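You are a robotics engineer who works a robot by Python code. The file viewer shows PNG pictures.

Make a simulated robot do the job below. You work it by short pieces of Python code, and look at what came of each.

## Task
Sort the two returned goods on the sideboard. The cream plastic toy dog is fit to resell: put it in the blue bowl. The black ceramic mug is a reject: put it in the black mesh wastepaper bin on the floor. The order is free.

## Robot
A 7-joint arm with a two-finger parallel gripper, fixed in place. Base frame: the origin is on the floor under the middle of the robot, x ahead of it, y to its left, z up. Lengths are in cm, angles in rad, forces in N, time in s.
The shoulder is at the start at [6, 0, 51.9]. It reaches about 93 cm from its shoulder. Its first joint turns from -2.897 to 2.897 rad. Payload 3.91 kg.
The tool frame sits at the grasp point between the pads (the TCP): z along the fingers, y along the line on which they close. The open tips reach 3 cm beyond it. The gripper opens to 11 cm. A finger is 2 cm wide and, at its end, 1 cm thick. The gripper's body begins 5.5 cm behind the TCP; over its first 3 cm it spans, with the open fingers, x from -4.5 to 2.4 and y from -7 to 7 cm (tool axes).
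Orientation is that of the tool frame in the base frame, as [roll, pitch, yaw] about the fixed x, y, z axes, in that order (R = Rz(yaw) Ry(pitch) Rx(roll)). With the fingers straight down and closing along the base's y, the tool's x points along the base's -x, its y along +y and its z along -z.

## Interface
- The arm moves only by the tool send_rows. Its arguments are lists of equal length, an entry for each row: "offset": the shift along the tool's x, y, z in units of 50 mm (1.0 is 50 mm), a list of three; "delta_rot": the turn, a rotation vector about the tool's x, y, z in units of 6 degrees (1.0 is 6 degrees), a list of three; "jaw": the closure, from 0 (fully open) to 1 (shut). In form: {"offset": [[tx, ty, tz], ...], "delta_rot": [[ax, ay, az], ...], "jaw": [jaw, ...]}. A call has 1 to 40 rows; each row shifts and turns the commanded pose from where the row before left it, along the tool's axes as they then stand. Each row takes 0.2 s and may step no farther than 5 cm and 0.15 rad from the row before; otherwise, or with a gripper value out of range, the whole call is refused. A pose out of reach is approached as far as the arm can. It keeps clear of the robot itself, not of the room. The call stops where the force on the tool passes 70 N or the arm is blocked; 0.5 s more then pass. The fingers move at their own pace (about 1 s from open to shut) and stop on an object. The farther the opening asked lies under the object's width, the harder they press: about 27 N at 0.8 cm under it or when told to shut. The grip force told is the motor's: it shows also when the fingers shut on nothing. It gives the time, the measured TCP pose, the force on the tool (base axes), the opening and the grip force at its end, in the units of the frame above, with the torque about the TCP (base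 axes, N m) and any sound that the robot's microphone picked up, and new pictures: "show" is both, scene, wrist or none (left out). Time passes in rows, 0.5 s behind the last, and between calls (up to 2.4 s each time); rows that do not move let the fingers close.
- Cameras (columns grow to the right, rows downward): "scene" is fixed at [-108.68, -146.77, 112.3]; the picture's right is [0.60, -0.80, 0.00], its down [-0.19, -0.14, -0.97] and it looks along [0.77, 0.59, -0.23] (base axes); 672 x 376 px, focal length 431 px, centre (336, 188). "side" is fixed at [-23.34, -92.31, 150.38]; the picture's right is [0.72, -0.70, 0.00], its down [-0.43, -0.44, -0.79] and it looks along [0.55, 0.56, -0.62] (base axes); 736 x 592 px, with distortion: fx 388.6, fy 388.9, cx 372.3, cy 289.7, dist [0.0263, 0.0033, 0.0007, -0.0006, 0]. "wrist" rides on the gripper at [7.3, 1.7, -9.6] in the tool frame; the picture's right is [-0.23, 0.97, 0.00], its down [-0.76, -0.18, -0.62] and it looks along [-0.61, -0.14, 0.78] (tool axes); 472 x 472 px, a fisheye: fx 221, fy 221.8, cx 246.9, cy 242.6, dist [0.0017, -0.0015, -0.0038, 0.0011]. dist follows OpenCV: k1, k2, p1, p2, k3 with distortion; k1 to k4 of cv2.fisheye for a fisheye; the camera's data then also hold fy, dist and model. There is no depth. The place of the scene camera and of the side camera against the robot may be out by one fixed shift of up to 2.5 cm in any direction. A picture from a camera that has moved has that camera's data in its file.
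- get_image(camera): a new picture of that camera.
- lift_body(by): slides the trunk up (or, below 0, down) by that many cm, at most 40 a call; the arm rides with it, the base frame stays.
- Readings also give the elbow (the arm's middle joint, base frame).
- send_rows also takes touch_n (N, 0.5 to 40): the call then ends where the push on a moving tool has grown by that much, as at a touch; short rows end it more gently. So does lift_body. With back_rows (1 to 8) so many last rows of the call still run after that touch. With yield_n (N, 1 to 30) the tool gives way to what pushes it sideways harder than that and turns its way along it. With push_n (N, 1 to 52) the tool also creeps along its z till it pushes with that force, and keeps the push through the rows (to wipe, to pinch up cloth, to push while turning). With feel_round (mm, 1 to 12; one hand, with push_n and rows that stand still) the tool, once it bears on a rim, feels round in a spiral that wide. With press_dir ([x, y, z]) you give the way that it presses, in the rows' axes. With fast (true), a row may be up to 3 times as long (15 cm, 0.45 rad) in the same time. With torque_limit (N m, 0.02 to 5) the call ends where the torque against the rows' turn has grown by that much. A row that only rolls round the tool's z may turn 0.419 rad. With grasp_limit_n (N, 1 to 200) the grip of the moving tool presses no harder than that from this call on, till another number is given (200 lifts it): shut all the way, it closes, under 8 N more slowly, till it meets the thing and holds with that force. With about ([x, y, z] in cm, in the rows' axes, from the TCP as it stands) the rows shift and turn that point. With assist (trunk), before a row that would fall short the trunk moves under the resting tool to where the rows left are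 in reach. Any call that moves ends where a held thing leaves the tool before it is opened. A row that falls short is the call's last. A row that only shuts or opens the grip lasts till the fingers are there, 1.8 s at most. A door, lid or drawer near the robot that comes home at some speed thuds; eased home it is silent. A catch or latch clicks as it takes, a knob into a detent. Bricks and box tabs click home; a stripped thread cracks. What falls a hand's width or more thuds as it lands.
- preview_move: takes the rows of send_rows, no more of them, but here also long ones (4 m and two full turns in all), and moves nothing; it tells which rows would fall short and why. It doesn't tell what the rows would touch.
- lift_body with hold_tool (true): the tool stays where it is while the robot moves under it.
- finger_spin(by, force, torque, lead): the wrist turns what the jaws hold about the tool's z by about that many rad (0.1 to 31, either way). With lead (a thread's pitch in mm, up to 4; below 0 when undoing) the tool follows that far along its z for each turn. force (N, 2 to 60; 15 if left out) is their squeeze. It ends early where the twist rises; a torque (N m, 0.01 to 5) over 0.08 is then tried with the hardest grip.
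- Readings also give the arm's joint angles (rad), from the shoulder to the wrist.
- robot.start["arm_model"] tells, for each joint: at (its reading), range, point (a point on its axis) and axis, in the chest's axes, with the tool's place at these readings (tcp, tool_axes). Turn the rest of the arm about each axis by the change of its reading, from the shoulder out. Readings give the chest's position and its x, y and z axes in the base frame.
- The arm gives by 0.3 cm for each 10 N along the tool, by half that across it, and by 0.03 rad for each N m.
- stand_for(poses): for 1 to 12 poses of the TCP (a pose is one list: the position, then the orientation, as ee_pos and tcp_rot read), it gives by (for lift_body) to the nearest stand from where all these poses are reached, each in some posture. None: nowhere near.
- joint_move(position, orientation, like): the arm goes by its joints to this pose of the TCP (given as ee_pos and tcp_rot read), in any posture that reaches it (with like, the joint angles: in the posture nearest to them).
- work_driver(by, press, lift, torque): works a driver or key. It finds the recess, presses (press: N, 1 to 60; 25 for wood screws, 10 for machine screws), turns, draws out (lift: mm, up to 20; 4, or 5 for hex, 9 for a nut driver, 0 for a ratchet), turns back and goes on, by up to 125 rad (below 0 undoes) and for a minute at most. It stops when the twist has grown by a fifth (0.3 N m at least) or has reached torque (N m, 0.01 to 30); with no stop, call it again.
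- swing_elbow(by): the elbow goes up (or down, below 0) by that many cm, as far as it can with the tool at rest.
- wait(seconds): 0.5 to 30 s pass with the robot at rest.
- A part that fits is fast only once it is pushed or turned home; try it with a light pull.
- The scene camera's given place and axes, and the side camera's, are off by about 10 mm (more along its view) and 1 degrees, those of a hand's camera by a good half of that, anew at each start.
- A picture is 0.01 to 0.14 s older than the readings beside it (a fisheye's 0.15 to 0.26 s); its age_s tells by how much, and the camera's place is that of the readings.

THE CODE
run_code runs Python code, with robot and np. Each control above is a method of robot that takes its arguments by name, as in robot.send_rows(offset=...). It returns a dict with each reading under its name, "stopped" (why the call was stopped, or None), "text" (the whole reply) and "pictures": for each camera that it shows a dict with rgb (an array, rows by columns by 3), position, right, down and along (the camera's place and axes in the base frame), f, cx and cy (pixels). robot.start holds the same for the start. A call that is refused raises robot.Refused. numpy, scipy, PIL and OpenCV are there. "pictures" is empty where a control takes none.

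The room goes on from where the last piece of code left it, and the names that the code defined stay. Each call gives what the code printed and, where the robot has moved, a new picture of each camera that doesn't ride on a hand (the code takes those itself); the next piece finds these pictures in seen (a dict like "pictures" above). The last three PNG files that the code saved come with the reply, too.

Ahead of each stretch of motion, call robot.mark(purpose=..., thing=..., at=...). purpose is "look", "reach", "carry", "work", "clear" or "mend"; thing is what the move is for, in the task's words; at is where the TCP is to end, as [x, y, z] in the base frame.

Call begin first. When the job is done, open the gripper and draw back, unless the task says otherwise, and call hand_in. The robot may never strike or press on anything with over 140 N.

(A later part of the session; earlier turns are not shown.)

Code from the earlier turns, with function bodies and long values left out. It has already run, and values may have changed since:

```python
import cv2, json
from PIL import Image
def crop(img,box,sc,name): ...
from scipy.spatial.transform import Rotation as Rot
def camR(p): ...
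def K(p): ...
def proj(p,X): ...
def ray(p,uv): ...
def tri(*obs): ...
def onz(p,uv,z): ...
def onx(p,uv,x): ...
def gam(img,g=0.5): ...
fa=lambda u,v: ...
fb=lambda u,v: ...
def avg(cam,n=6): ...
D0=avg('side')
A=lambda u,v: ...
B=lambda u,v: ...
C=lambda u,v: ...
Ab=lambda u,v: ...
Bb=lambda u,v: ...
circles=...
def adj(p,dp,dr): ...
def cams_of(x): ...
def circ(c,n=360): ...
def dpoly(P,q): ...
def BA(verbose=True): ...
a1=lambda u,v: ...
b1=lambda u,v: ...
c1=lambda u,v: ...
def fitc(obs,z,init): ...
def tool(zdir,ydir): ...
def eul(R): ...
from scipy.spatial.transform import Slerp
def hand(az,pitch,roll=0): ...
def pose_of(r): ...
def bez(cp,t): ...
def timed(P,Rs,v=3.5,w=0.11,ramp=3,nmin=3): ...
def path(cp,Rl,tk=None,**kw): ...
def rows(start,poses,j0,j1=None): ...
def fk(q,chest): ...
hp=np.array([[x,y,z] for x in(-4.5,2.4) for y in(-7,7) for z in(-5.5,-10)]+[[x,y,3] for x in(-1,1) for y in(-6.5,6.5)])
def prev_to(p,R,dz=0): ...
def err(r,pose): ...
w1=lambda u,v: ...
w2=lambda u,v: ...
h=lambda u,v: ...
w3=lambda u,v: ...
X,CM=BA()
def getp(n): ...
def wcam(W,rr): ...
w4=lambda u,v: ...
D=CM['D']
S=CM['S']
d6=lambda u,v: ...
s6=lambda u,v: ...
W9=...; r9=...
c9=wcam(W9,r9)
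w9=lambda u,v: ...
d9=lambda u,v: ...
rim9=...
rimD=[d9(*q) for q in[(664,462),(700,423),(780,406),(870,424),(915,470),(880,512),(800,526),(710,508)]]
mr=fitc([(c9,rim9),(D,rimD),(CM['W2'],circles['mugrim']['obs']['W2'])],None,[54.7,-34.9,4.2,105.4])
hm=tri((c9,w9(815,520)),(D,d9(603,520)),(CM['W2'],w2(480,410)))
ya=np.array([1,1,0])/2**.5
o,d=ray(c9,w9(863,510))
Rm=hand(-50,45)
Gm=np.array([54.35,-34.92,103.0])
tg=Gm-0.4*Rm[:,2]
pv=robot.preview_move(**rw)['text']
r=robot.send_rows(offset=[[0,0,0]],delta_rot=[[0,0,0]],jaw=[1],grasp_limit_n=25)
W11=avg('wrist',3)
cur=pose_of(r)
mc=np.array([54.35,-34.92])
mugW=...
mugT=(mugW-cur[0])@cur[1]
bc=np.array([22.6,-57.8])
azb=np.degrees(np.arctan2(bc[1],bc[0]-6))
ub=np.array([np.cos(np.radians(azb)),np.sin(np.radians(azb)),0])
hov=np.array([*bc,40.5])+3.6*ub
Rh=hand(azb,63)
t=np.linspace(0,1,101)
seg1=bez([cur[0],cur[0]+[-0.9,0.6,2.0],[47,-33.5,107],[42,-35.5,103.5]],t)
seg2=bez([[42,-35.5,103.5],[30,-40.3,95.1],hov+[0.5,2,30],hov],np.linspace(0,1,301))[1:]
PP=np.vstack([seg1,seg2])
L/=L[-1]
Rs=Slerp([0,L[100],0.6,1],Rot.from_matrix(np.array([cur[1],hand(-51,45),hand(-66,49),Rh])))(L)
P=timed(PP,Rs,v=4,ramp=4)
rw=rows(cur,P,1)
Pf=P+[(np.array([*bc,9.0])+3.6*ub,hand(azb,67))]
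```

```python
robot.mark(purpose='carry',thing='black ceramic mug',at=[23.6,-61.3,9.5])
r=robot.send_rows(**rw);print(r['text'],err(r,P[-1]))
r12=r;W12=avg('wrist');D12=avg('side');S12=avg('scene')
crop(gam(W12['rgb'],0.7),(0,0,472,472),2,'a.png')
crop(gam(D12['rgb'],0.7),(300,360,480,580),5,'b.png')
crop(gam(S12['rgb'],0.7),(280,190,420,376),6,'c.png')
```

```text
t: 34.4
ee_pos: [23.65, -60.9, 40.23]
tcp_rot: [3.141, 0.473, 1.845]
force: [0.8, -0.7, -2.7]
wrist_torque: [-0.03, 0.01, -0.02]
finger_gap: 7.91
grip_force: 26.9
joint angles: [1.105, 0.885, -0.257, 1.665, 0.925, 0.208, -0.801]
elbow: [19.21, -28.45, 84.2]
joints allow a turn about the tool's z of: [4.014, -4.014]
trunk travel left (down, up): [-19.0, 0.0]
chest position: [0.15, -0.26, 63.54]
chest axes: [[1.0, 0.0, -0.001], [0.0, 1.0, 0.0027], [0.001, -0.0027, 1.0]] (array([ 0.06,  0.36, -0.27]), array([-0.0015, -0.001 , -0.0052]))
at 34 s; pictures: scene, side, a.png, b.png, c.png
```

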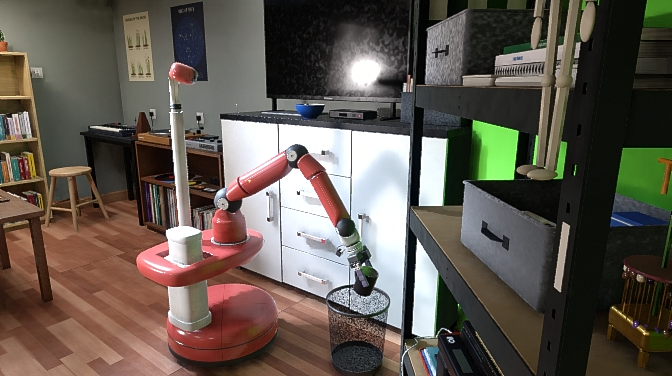

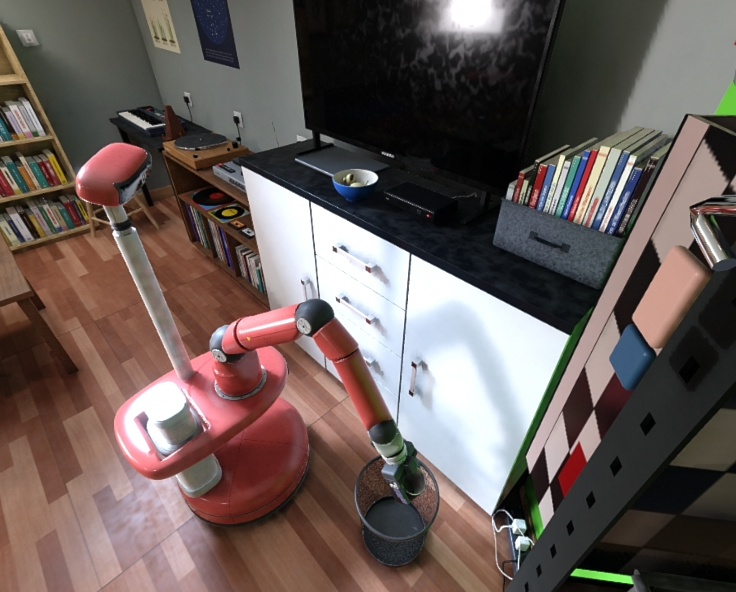

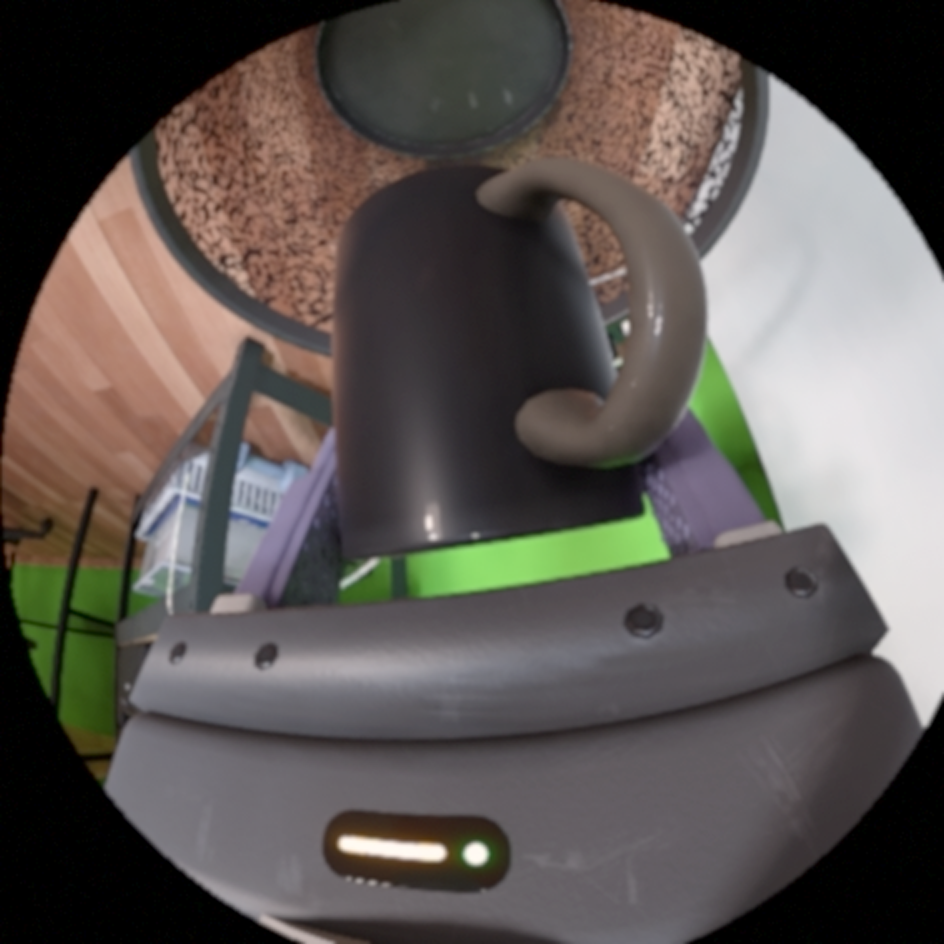

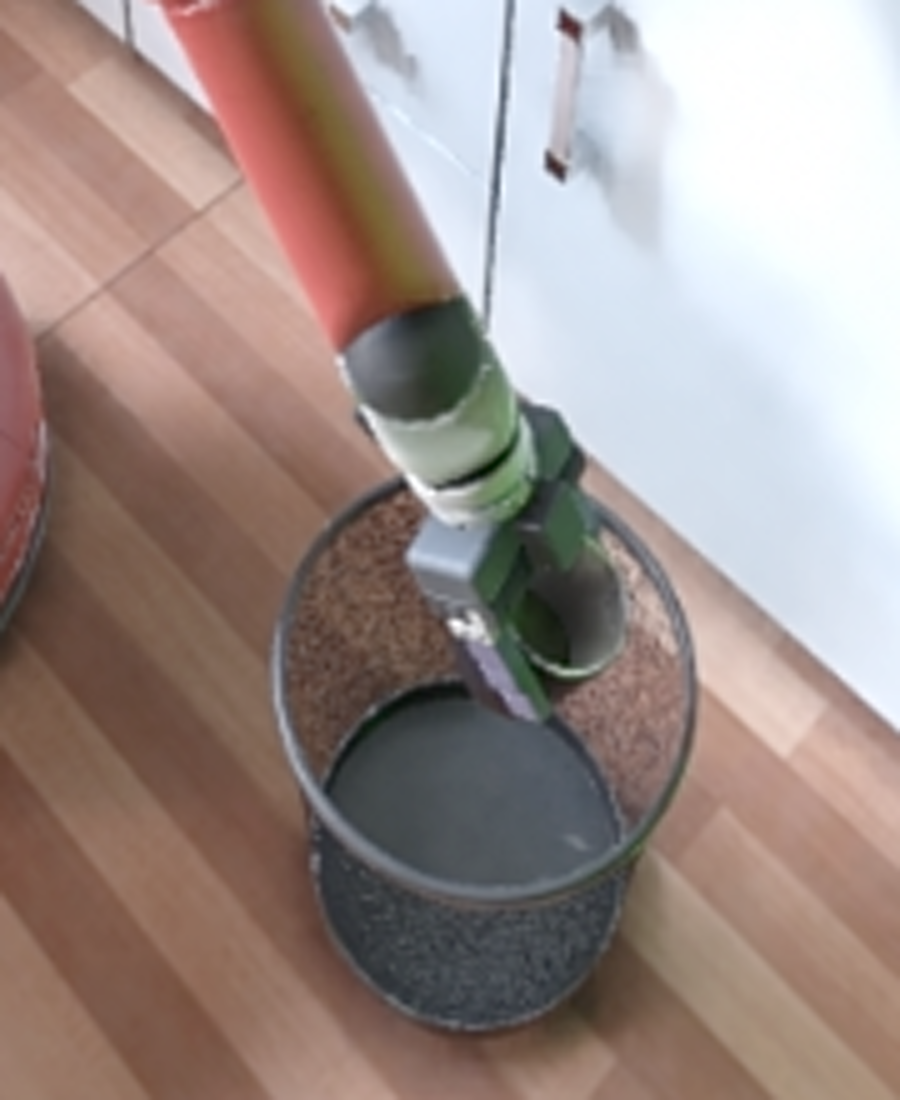

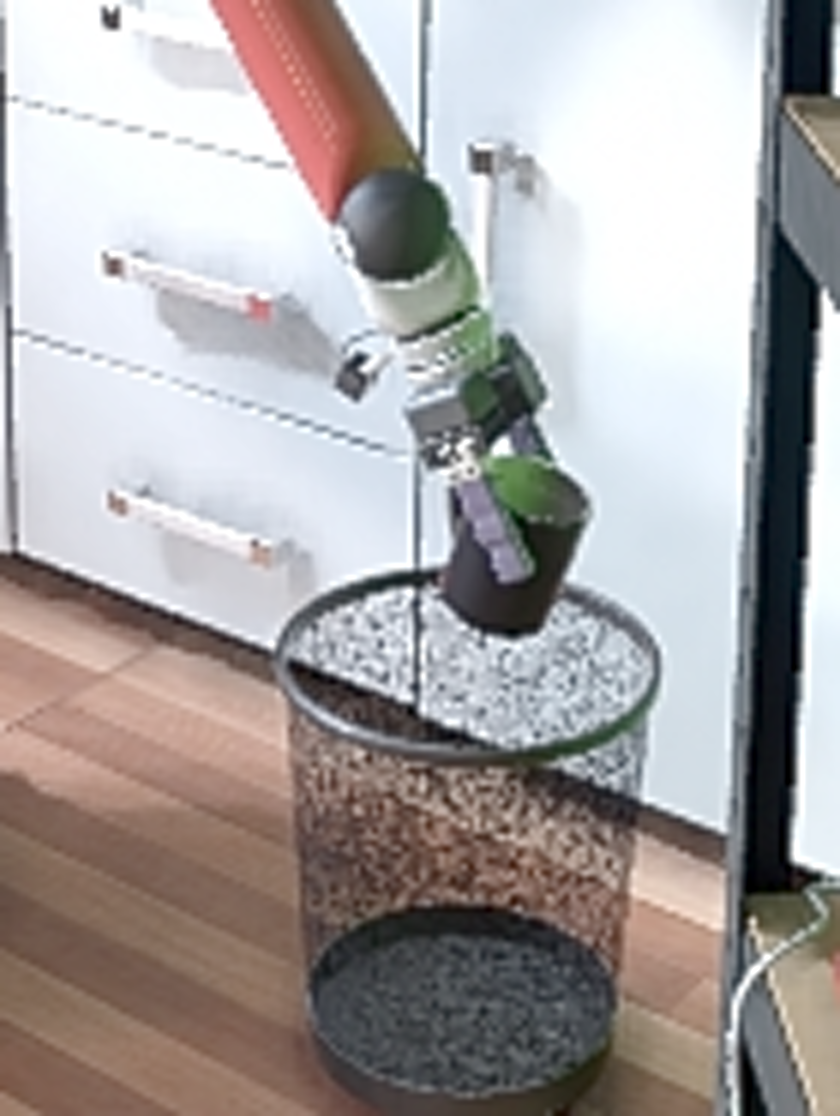

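```python
c12=wcam(W12,r12)
rim12=[h(*q) for q in[(143,165),(165,222),(210,280),(265,318),(320,342),(610,312),(715,235),(748,160),(756,90)]]
print('rim wrist only',fitc([(c12,rim12)],28.4,[22.6,-57.8,12.5]))
ob=circles['binrim']['obs']
rb=fitc([(c12,rim12),(D,ob['D']),(S,ob['S']),(CM['W0'],ob['W0'])],None,[22.6,-57.8,12.5,28.4]);print('rim all',rb)
band=[h(*q) for q in[(320,30),(319,75),(345,122),(390,148),(445,156),(500,144),(550,107),(570,50),(563,10)]]
for z in(2,2.5,3): print('band',z,fitc([(c12,band)],z,[22.6,-57.8,10.5]))
p_,R_=pose_of(r12);s12=lambda u,v:(280+u/6,190+v/6);d12=lambda u,v:(300+u/5,360+v/5)
print('tip check',p_+R_@[0,-4.9,3],tri((S,s12(518,579)),(D,d12(528,718))))
wr=p_-20.5*R_[:,2];print('wrist px',(proj(S,wr)-[280,190])*6,(proj(D,wr)-[300,360])*5,'cm/px',np.dot(wr-S['position'],S['along'])/430.7/6,np.dot(wr-D['position'],D['along'])/388.6/5)
for t_ in([7.3,1.7,-9.6],[9,1.7,-10.5],[8,1.7,-12.5]):print(t_,(proj(S,p_+R_@t_)-[280,190])*6)
chs=np.array(r12['chest position'])
def ik(q,p,R):
    q=np.array(q,float)
    def e(q):
        a,b,_=fk(q,chs);return np.concatenate([(p-a)/30,Rot.from_matrix(R@b.T).as_rotvec()])
    for it in range(30):
        e0=e(q)
        if np.linalg.norm(e0)<1e-4:break
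        J=np.stack([(e0-e(q+1e-5*np.eye(7)[i]))/1e-5 for i in range(7)],1);q+=J.T@np.linalg.solve(J@J.T+1e-4*np.eye(6),e0)
    return q
b=rb[0]
def clear(p,R,q):
    rin=lambda z:10.4+(11.95-10.4)*z/28.4
    def wall(Pw):
        k=Pw[:,2]<29.5
        return (rin(Pw[k,2])-np.hypot(Pw[k,0]-b[0],Pw[k,1]-b[1])).min().round(1) if k.any() else None
    J=fk(q,chs)[2];rim=circ([b[0],b[1],b[3],b[2]],90)
    ax=np.vstack([np.linspace(J[4],J[5],30),np.linspace(J[5],p-10*R[:,2],15)])
    fa_=np.linalg.norm(ax[:,None]-rim[None],axis=2).min()-0.55-4.6
    cam=np.array([[9.3,y,z] for y in(0.2,3.3) for z in(-9,-11.5)]+[[8,1.7,-13]])
    return dict(mug=wall(mugT@R.T+p),cam=wall(cam@R.T+p),hand=wall(hp@R.T+p),arm=round(fa_,1),low=(mugT@R.T+p)[:,2].min().round(2))
for pit,offc in[(64,3.6),(66,3.3),(68,3.0)]:
    q=r12['joint angles'];tg=np.array([b[0],b[1],9.2])+offc*ub;Rf=hand(azb,pit)
    PP_=path([p_,tg],[R_,Rf],v=2);out=[]
    for p,R in PP_: q=ik(q,p,R);out.append(clear(p,R,q))
    print(pit,offc,tg.round(1),out[len(out)//2],out[-1],q.round(2))
```

```text
rim wrist only (array([ 23.16, -56.99,  12.57]), np.float64(2.6))
rim all (array([ 23.13, -57.44,  12.74,  28.08]), np.float64(3.74))
band 2 (array([ 23.09, -57.11,  10.92]), np.float64(0.48))
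band 2.5 (array([ 23.08, -57.04,  10.8 ]), np.float64(0.48))
band 3 (array([ 23.08, -56.96,  10.67]), np.float64(0.48))
tip check [ 19.30519834 -63.54323515  37.55679845] (array([ 18.79, -64.06,  37.78]), [0.01, 0.01])
wrist px [[391.06778337 224.24748902]] [[411.00575747 338.69383045]] cm/px 0.06564214201733497 0.05400644705605649
[7.3, 1.7, -9.6] [[376.41219445 395.9214526 ]]
[9, 1.7, -10.5] [[350.00690587 391.16674458]]
[8, 1.7, -12.5] [[350.00160452 360.37436514]]
64 3.6 [ 24.1 -60.9   9.2] {'mug': np.float64(3.4), 'cam': np.float64(2.6), 'hand': np.float64(2.7), 'arm': np.float64(7.5), 'low': np.float64(15.11)} {'mug': np.float64(2.5), 'cam': np.float64(0.9), 'hand': np.float64(2.1), 'arm': np.float64(1.4), 'low': np.float64(0.55)} [ 1.34  1.62  0.1   1.12  0.88 -0.09 -0.97]
66 3.3 [ 24.  -60.6   9.2] {'mug': np.float64(3.5), 'cam': np.float64(2.5), 'hand': np.float64(2.9), 'arm': np.float64(7.5), 'low': np.float64(15.08)} {'mug': np.float64(2.8), 'cam': np.float64(0.9), 'hand': np.float64(2.3), 'arm': np.float64(1.8), 'low': np.float64(0.5)} [ 1.28  1.62  0.    1.11  0.94 -0.01 -0.93]
68 3.0 [ 24.  -60.3   9.2] {'mug': np.float64(3.7), 'cam': np.float64(2.4), 'hand': np.float64(3.0), 'arm': np.float64(7.6), 'low': np.float64(15.06)} {'mug': np.float64(3.1), 'cam': np.float64(0.8), 'hand': np.float64(2.5), 'arm': np.float64(2.2), 'low': np.float64(0.47)} [ 1.23  1.62 -0.09  1.1   0.97  0.07 -0.88]
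at 34 s; pictures: none, as the robot has not moved
```

```python
b=np.array([23.12,-57.05,12.57,28.4])
cur=pose_of(r);Rf=hand(azb,65.5)
tg=np.array([b[0],b[1],12.0])+4.1*ub
P=path([cur[0],tg+[0,0,14],tg],[cur[1],Rf,Rf],tk=[0,0.6,1],v=2.8,ramp=3)
q=r12['joint angles']
for p,R in P: q=ik(q,p,R)
print(tg,clear(*P[-1],q))
rw=rows(cur,P,1);pv=robot.preview_move(**rw)['text'];print(pv)
if pv.startswith('every'):
    robot.mark(purpose='carry',thing='black ceramic mug',at=[24.3,-61.0,9.3])
    r=robot.send_rows(**rw);print(r['text'],err(r,P[-1]))
    r13=r;W13=avg('wrist');D13=avg('side');S13=avg('scene')
    print(clear(*pose_of(r),r['joint angles']))
    crop(gam(W13['rgb'],0.7),(0,0,472,472),2,'a.png')
    crop(gam(D13['rgb'],0.7),(300,360,480,580),5,'b.png')
    crop(gam(S13['rgb'],0.7),(280,190,420,376),6,'c.png')
```

```text
[ 24.25175837 -60.99070083  12.        ] {'mug': np.float64(2.2), 'cam': np.float64(1.7), 'hand': np.float64(1.9), 'arm': np.float64(3.2), 'low': np.float64(3.31)}
every row is in reach
t: 37.7
ee_pos: [24.17, -60.69, 12.08]
tcp_rot: [-3.137, 0.424, 1.857]
force: [-0.5, 0.0, -3.2]
wrist_torque: [-0.06, -0.01, -0.01]
finger_gap: 7.91
grip_force: 26.7
joint angles: [1.297, 1.536, 0.024, 1.197, 0.848, -0.03, -0.867]
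elbow: [16.45, -36.17, 61.36]
joints allow a turn about the tool's z of: [5.236, -5.236]
trunk travel left (down, up): [-19.0, 0.0]
chest position: [0.13, -0.29, 63.54]
chest axes: [[1.0, 0.0, -0.0009], [0.0, 1.0, 0.0031], [0.0009, -0.0031, 1.0]] (array([-0.08,  0.3 ,  0.08]), array([0.0023, 0.005 , 0.0046]))
{'mug': np.float64(2.5), 'cam': np.float64(1.4), 'hand': np.float64(2.1), 'arm': np.float64(3.2), 'low': np.float64(3.39)}
at 38 s; pictures: scene, side, a.png, b.png, c.png
```

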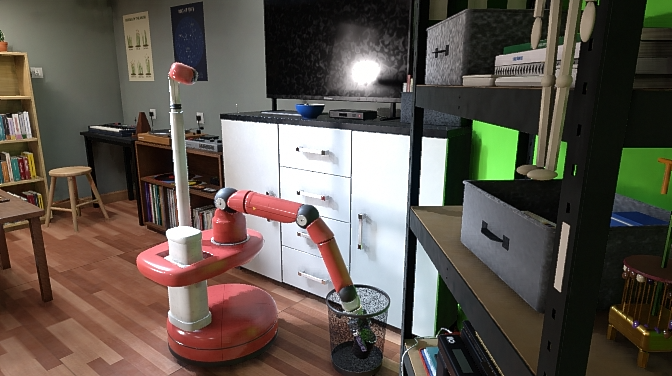

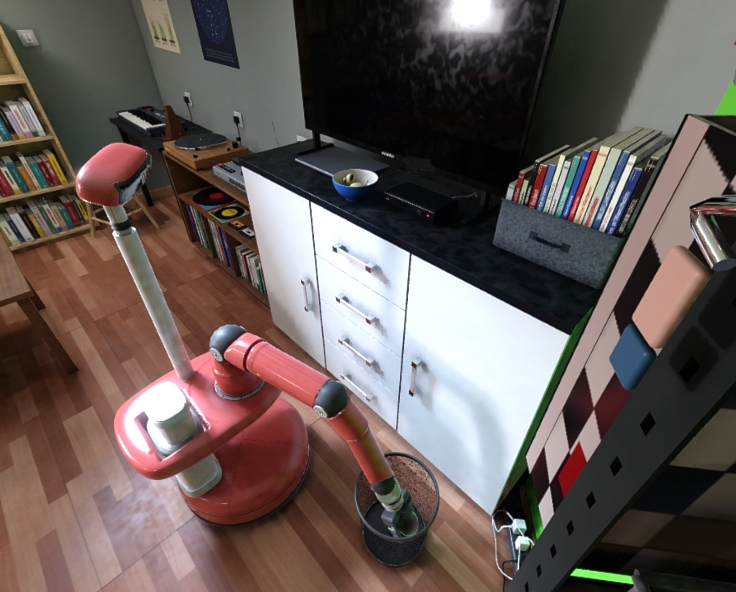

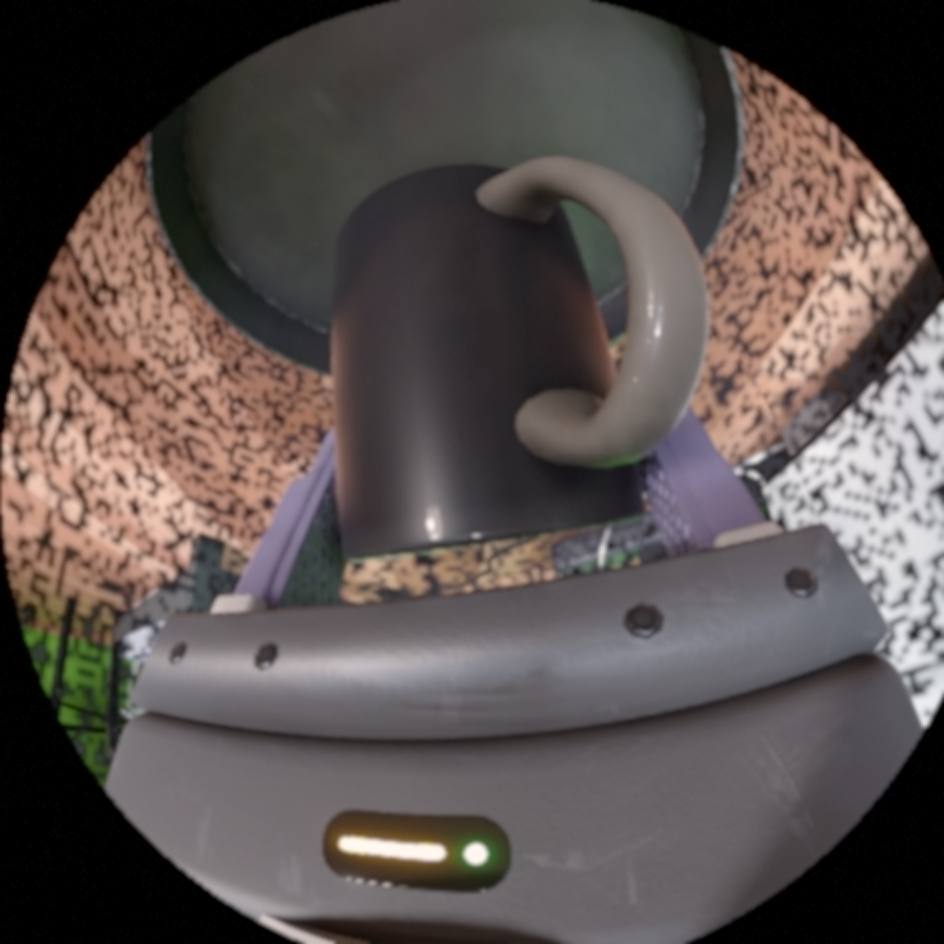

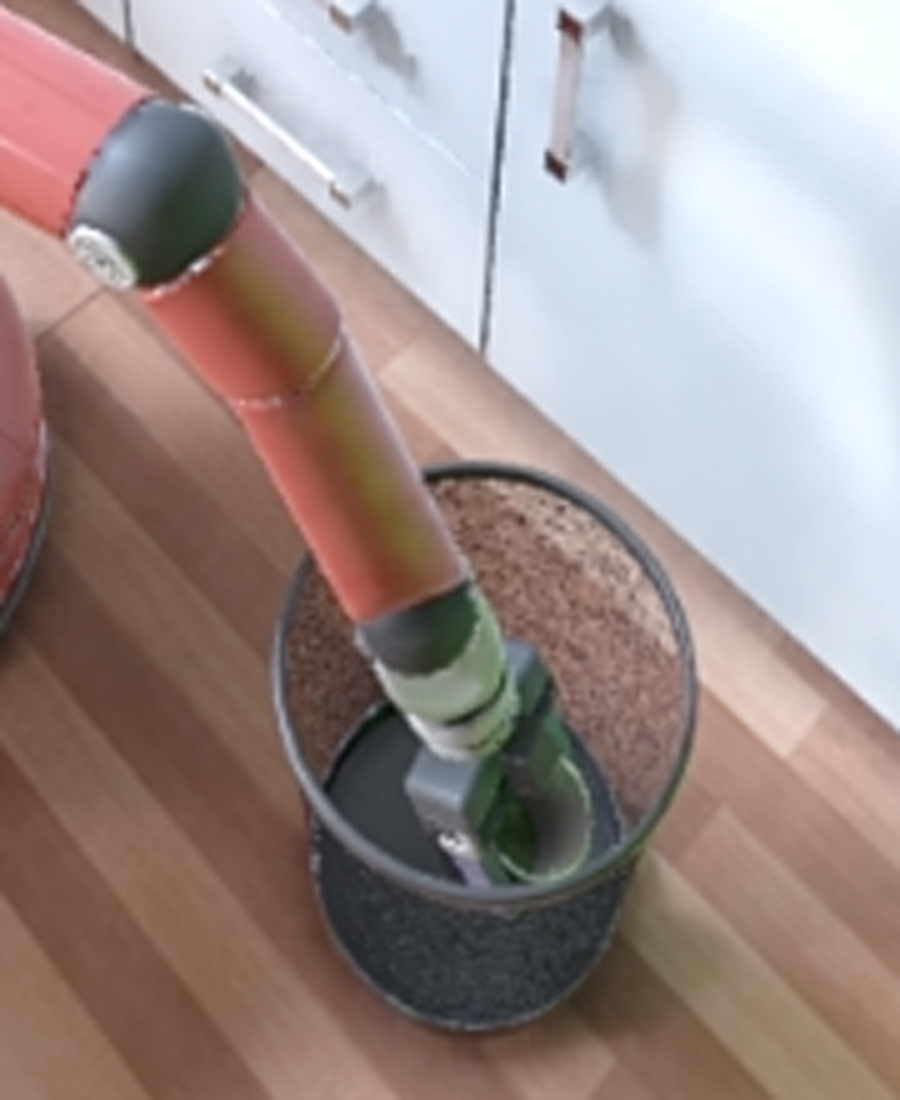

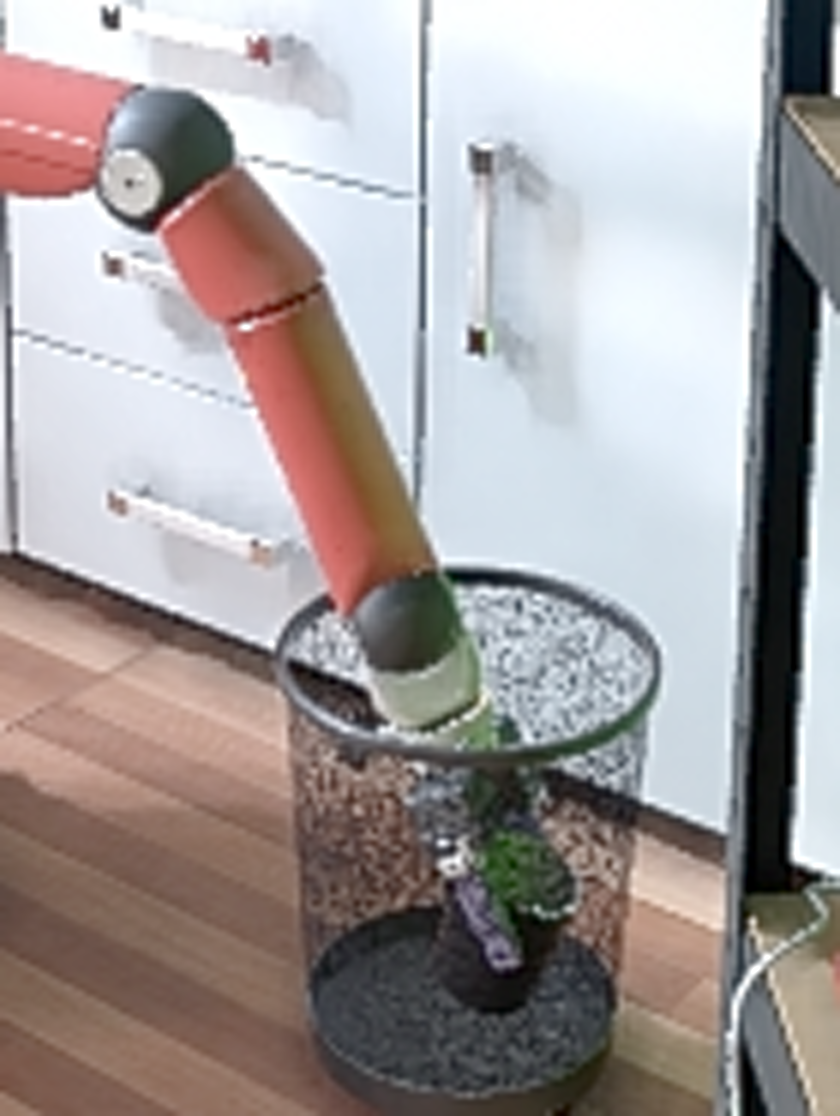

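```python
cur=pose_of(r);Rf=hand(azb,63)
tg=np.array([b[0],b[1],8.5])+4.45*ub
fr=np.cumsum([0.4,0.5,0.5,0.4,0.3,0.25,0.2,0.2,0.2,0.2,0.2,0.2]);fr/=fr[-1]
sl=Slerp([0,1],Rot.from_matrix(np.array([cur[1],Rf])))
P=[]
for f in fr:
    g=min(1,f/0.65);p=cur[0]+(tg-cur[0])*np.array([g,g,f]);P.append((p,sl(g).as_matrix()))
q=r['joint angles']
for p,R in P: q=ik(q,p,R)
cl=clear(*P[-1],q);print(cl)
if min(cl['mug'],cl['cam'],cl['arm'])>1:
    r=robot.send_rows(**rows(cur,P,1),touch_n=2.5);print(r['text'],err(r,P[-1]))
    r14=r;W14=avg('wrist');D14=avg('side');S14=avg('scene')
    print(clear(*pose_of(r),r['joint angles']))
    crop(gam(W14['rgb'],0.7),(0,0,472,472),2,'a.png')
    crop(gam(S14['rgb'],0.7),(280,190,420,376),6,'c.png')
```

```text
{'mug': np.float64(1.6), 'cam': np.float64(1.6), 'hand': np.float64(1.4), 'arm': np.float64(1.2), 'low': np.float64(-0.12)}
t: 40.5
ee_pos: [24.2, -61.41, 8.9]
tcp_rot: [3.14, 0.469, 1.846]
force: [0.1, -0.7, -2.9]
wrist_torque: [-0.03, -0.02, 0.02]
finger_gap: 7.91
grip_force: 26.8
joint angles: [1.346, 1.637, 0.108, 1.087, 0.878, -0.087, -0.977]
elbow: [14.78, -36.29, 57.31]
joints allow a turn about the tool's z of: [5.236, -5.236]
trunk travel left (down, up): [-19.1, -0.1]
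chest position: [0.13, -0.29, 63.55]
chest axes: [[1.0, 0.0, -0.0008], [0.0, 1.0, 0.0031], [0.0008, -0.0031, 1.0]]
stopped in row 12: the force on the tool changed by as much as was asked; the commanded pose now lies on the row's line, as far along as the tool got (array([-0.15, -0.08,  0.4 ]), array([ 0.0025, -0.0008, -0.0037]))
{'mug': np.float64(1.6), 'cam': np.float64(1.7), 'hand': np.float64(1.3), 'arm': np.float64(1.8), 'low': np.float64(0.27)}
at 40 s; pictures: scene, side, a.png, c.png
```

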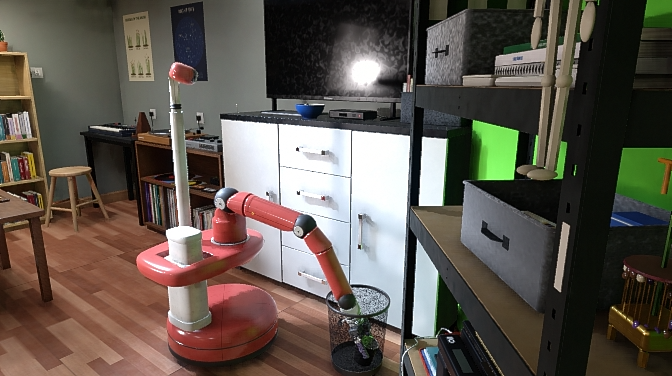

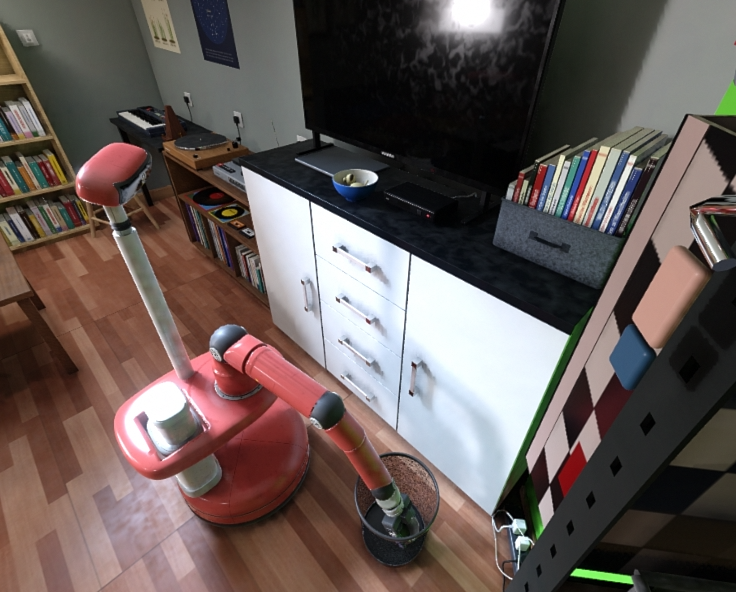

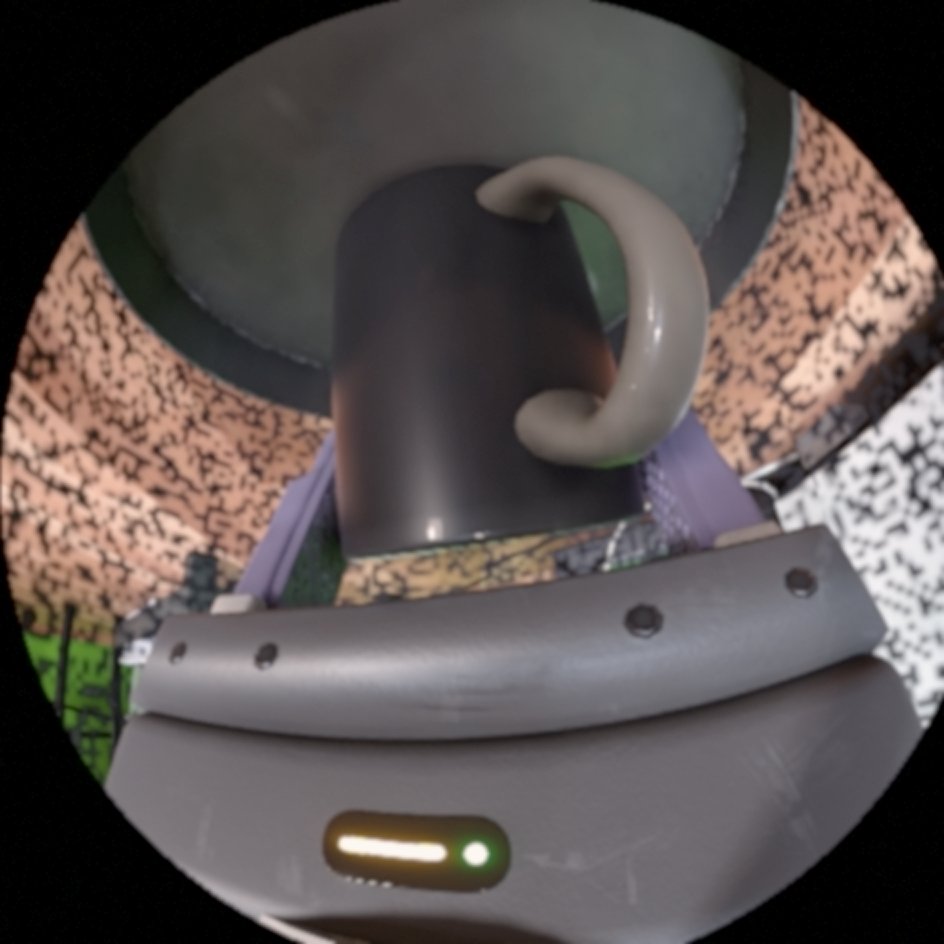

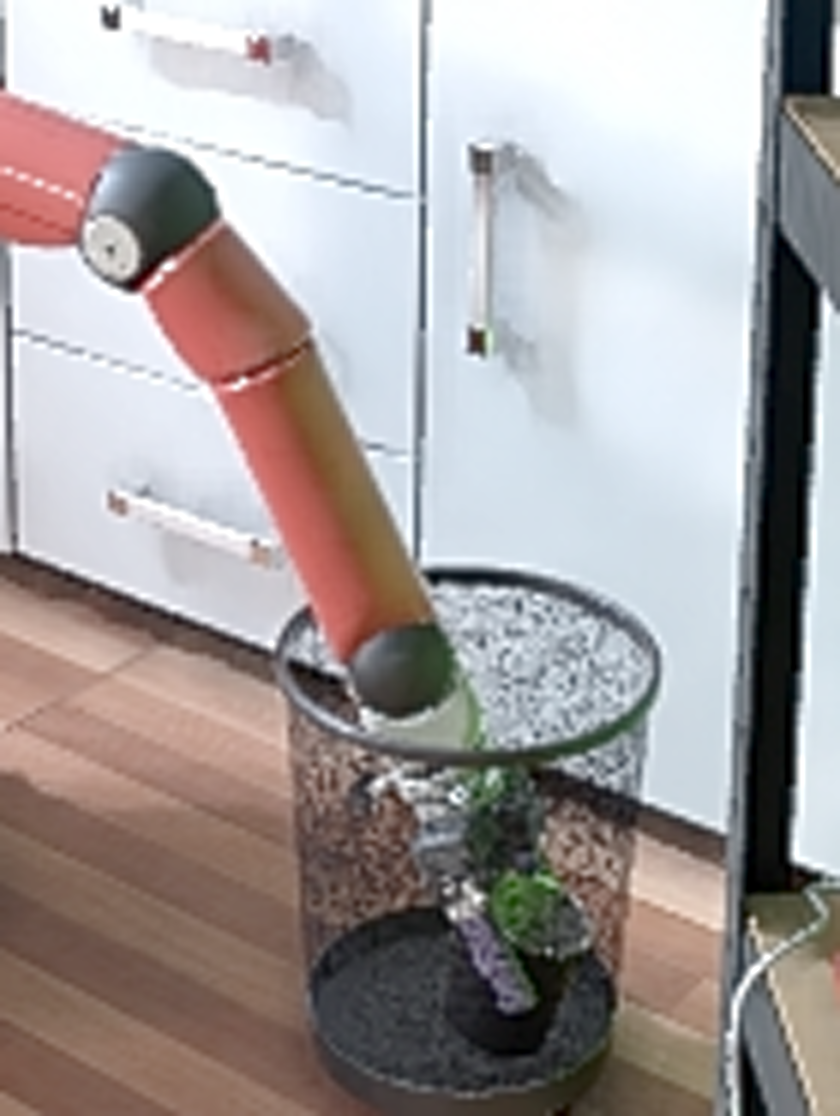

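```python
robot.mark(purpose='clear',thing='black ceramic mug',at=[23,-57,46])
js=[0.32,0.29,0.26,0.22,0.17,0.13]
r=robot.send_rows(offset=[[0,0,0]]*len(js),delta_rot=[[0,0,0]]*len(js),jaw=js);print(r['text'])
r15=r;W15=avg('wrist',3);S15=avg('scene')
crop(gam(W15['rgb'],0.7),(0,0,472,472),2,'a.png')
crop(gam(S15['rgb'],0.7),(280,190,420,376),6,'c.png')
```

```text
t: 42.5
ee_pos: [24.2, -61.36, 8.94]
tcp_rot: [3.136, 0.473, 1.846]
force: [0.2, 0.2, -0.4]
mean force: [0.11, 0.11, -0.74]
wrist_torque: [0.0, 0.0, -0.01]
finger_gap: 9.56
grip_force: 0.0
joint angles: [1.354, 1.637, 0.124, 1.093, 0.866, -0.099, -0.979]
elbow: [14.33, -36.01, 57.32]
joints allow a turn about the tool's z of: [5.236, -5.236]
trunk travel left (down, up): [-19.1, -0.1]
chest position: [0.12, -0.27, 63.56]
chest axes: [[1.0, 0.0, -0.0006], [0.0, 1.0, 0.0028], [0.0006, -0.0028, 1.0]]
at 42 s; pictures: scene, side, a.png, c.png
```

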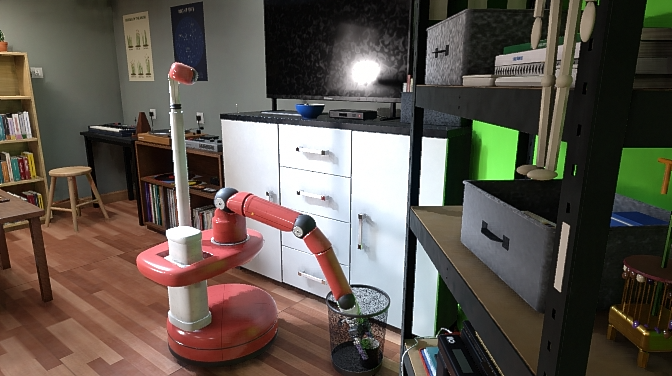

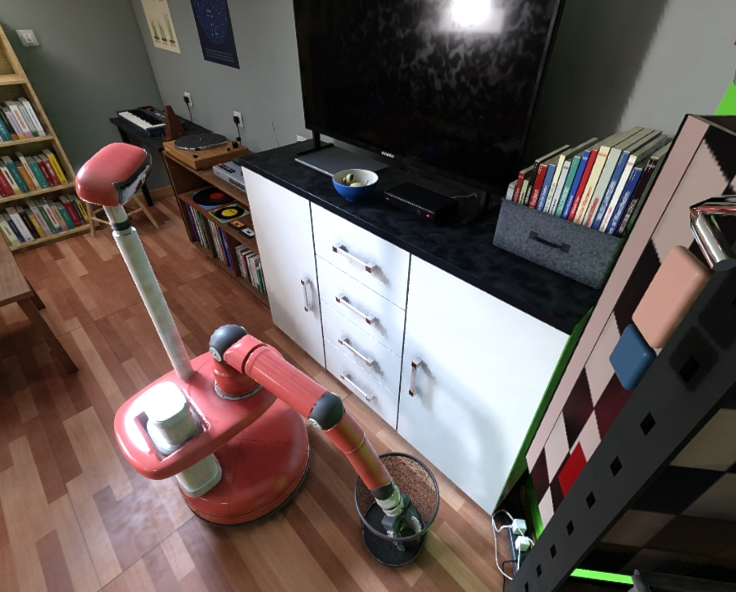

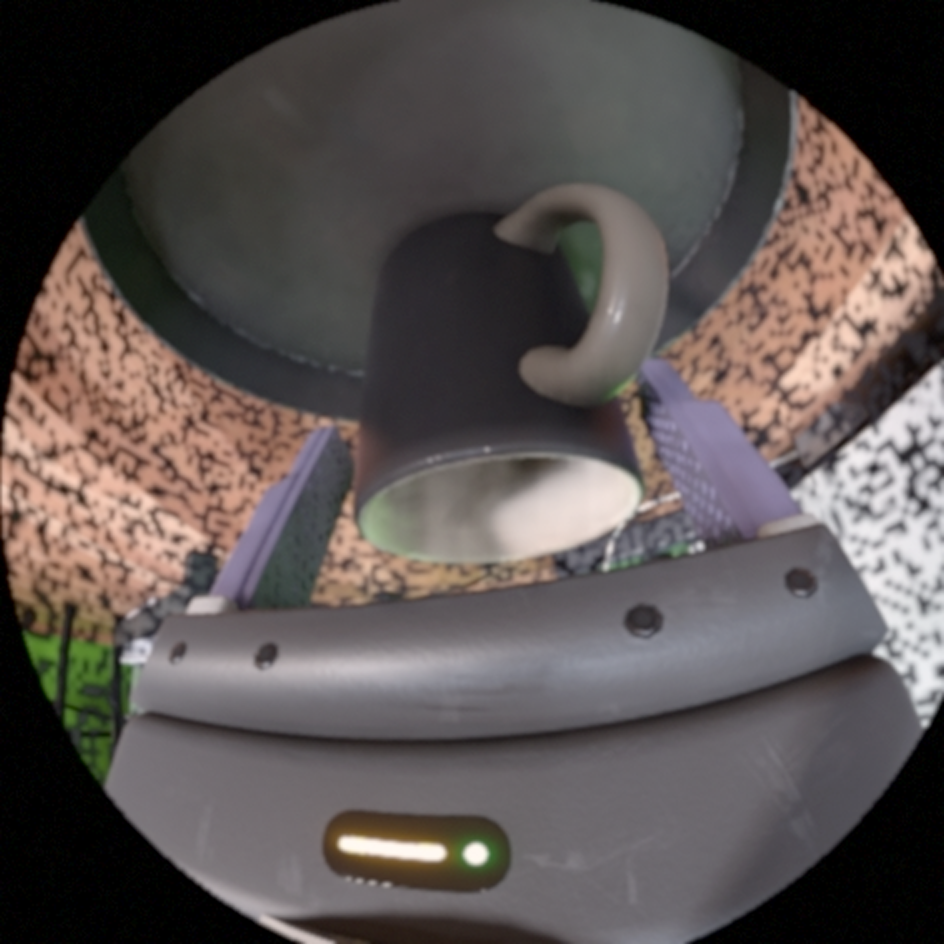

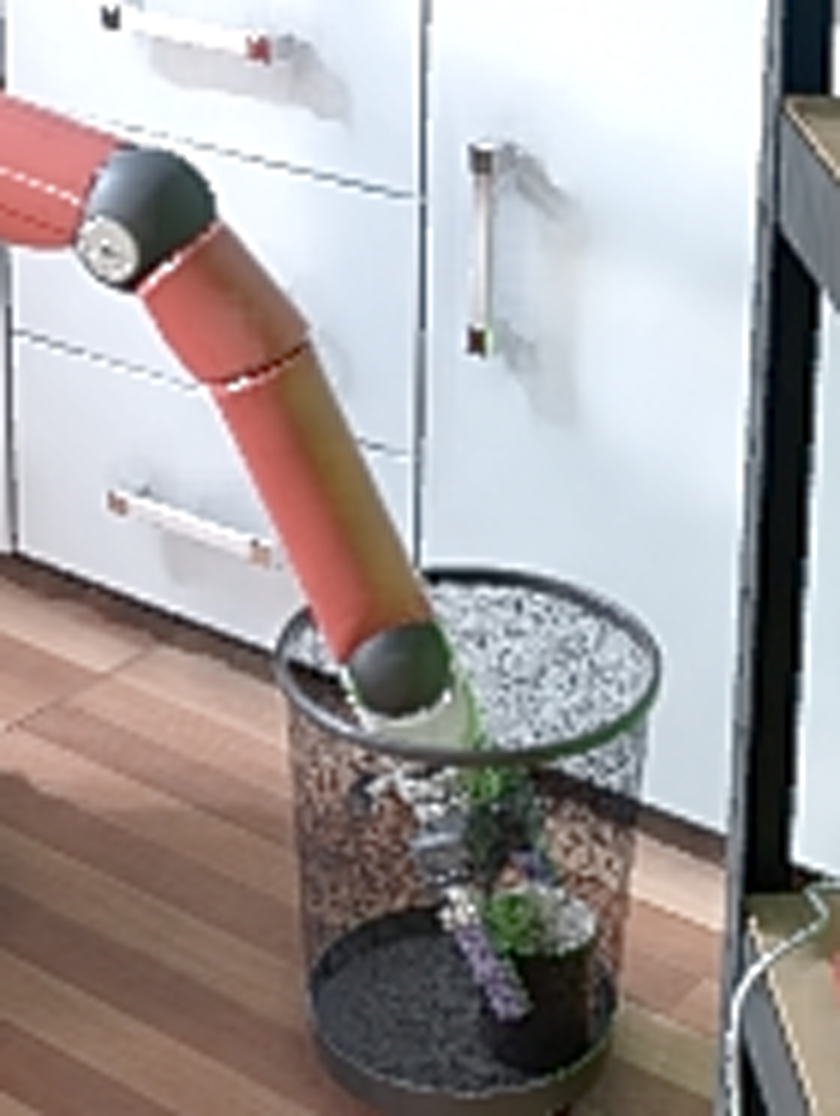

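```python
cur=pose_of(r)
end=np.array([23.4,-58.0,48.0])
P=path([cur[0],cur[0]+[0,0,14],cur[0]+[0.1,-0.2,31],end],[cur[1],cur[1]],v=3.5,ramp=3)
q=r['joint angles']
for p,R in P:
    q=ik(q,p,R);c_=clear(p,R,q);print(p.round(1),c_['cam'],c_['hand'],c_['arm'])
rw=rows(cur,P,0.13);rw['jaw']=[0.13 if p[2]<36 else 0 for p,R in P]
pv=robot.preview_move(**rw)['text'];print(pv)
if pv.startswith('every'):
    robot.mark(purpose='clear',thing='black ceramic mug',at=end.tolist())
    r=robot.send_rows(**rw);print(r['text'],err(r,P[-1]))
    W16=avg('wrist',3);D16=avg('side');S16=avg('scene')
    crop(gam(W16['rgb'],0.7),(0,0,472,472),2,'a.png')
    def pair(i0,i1,box,sc,name,ax):
        x0,y0,x1,y1=box
        Image.fromarray(np.concatenate([cv2.resize(gam(np.ascontiguousarray(i[y0:y1,x0:x1]),0.6),None,fx=sc,fy=sc,interpolation=cv2.INTER_CUBIC) for i in(i0,i1)],ax)).save(name)
    pair(D0['rgb'],D16['rgb'],(280,130,520,260),4,'b.png',0)
    pair(D0['rgb'],D16['rgb'],(340,440,460,580),5,'c.png',1)
```

```text
[ 24.2 -61.4   9.8] 1.7 1.4 1.7
[ 24.2 -61.4  11.4] 1.8 1.5 2.4
[ 24.2 -61.4  13.9] 1.9 1.6 3.4
[ 24.2 -61.4  17.2] 2.1 1.8 4.9
[ 24.2 -61.3  20.4] 2.2 2.0 6.3
[ 24.2 -61.3  23.7] 3.3 2.2 7.8
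[ 24.2 -61.2  27. ] None 2.5 9.2
[ 24.1 -61.   30.3] None 2.8 11.1
[ 24.1 -60.8  33.6] None None 13.3
[ 24.  -60.5  36.8] None None 15.7
[ 23.9 -60.1  40.1] None None 18.3
[ 23.8 -59.5  43.3] None None 20.9
[ 23.6 -58.8  45.7] None None 22.8
[ 23.5 -58.3  47.2] None None 24.1
[ 23.4 -58.   48. ] None None 24.7
every row is in reach
t: 46.2
ee_pos: [23.38, -57.99, 47.98]
tcp_rot: [3.136, 0.47, 1.846]
force: [-0.2, 0.1, 1.4]
wrist_torque: [0.01, 0.02, -0.04]
finger_gap: 11.0
grip_force: 0.1
joint angles: [0.972, 0.709, -0.414, 1.782, 0.869, 0.314, -0.721]
elbow: [20.13, -23.28, 89.51]
joints allow a turn about the tool's z of: [4.014, -4.014]
trunk travel left (down, up): [-19.1, -0.1]
chest position: [0.14, -0.22, 63.53]
chest axes: [[1.0, 0.0, -0.0009], [0.0, 1.0, 0.002], [0.0009, -0.002, 1.0]] (array([-0.02,  0.01, -0.02]), array([0.0029, 0.0008, 0.    ]))
at 46 s; pictures: scene, side, a.png, b.png, c.png
```

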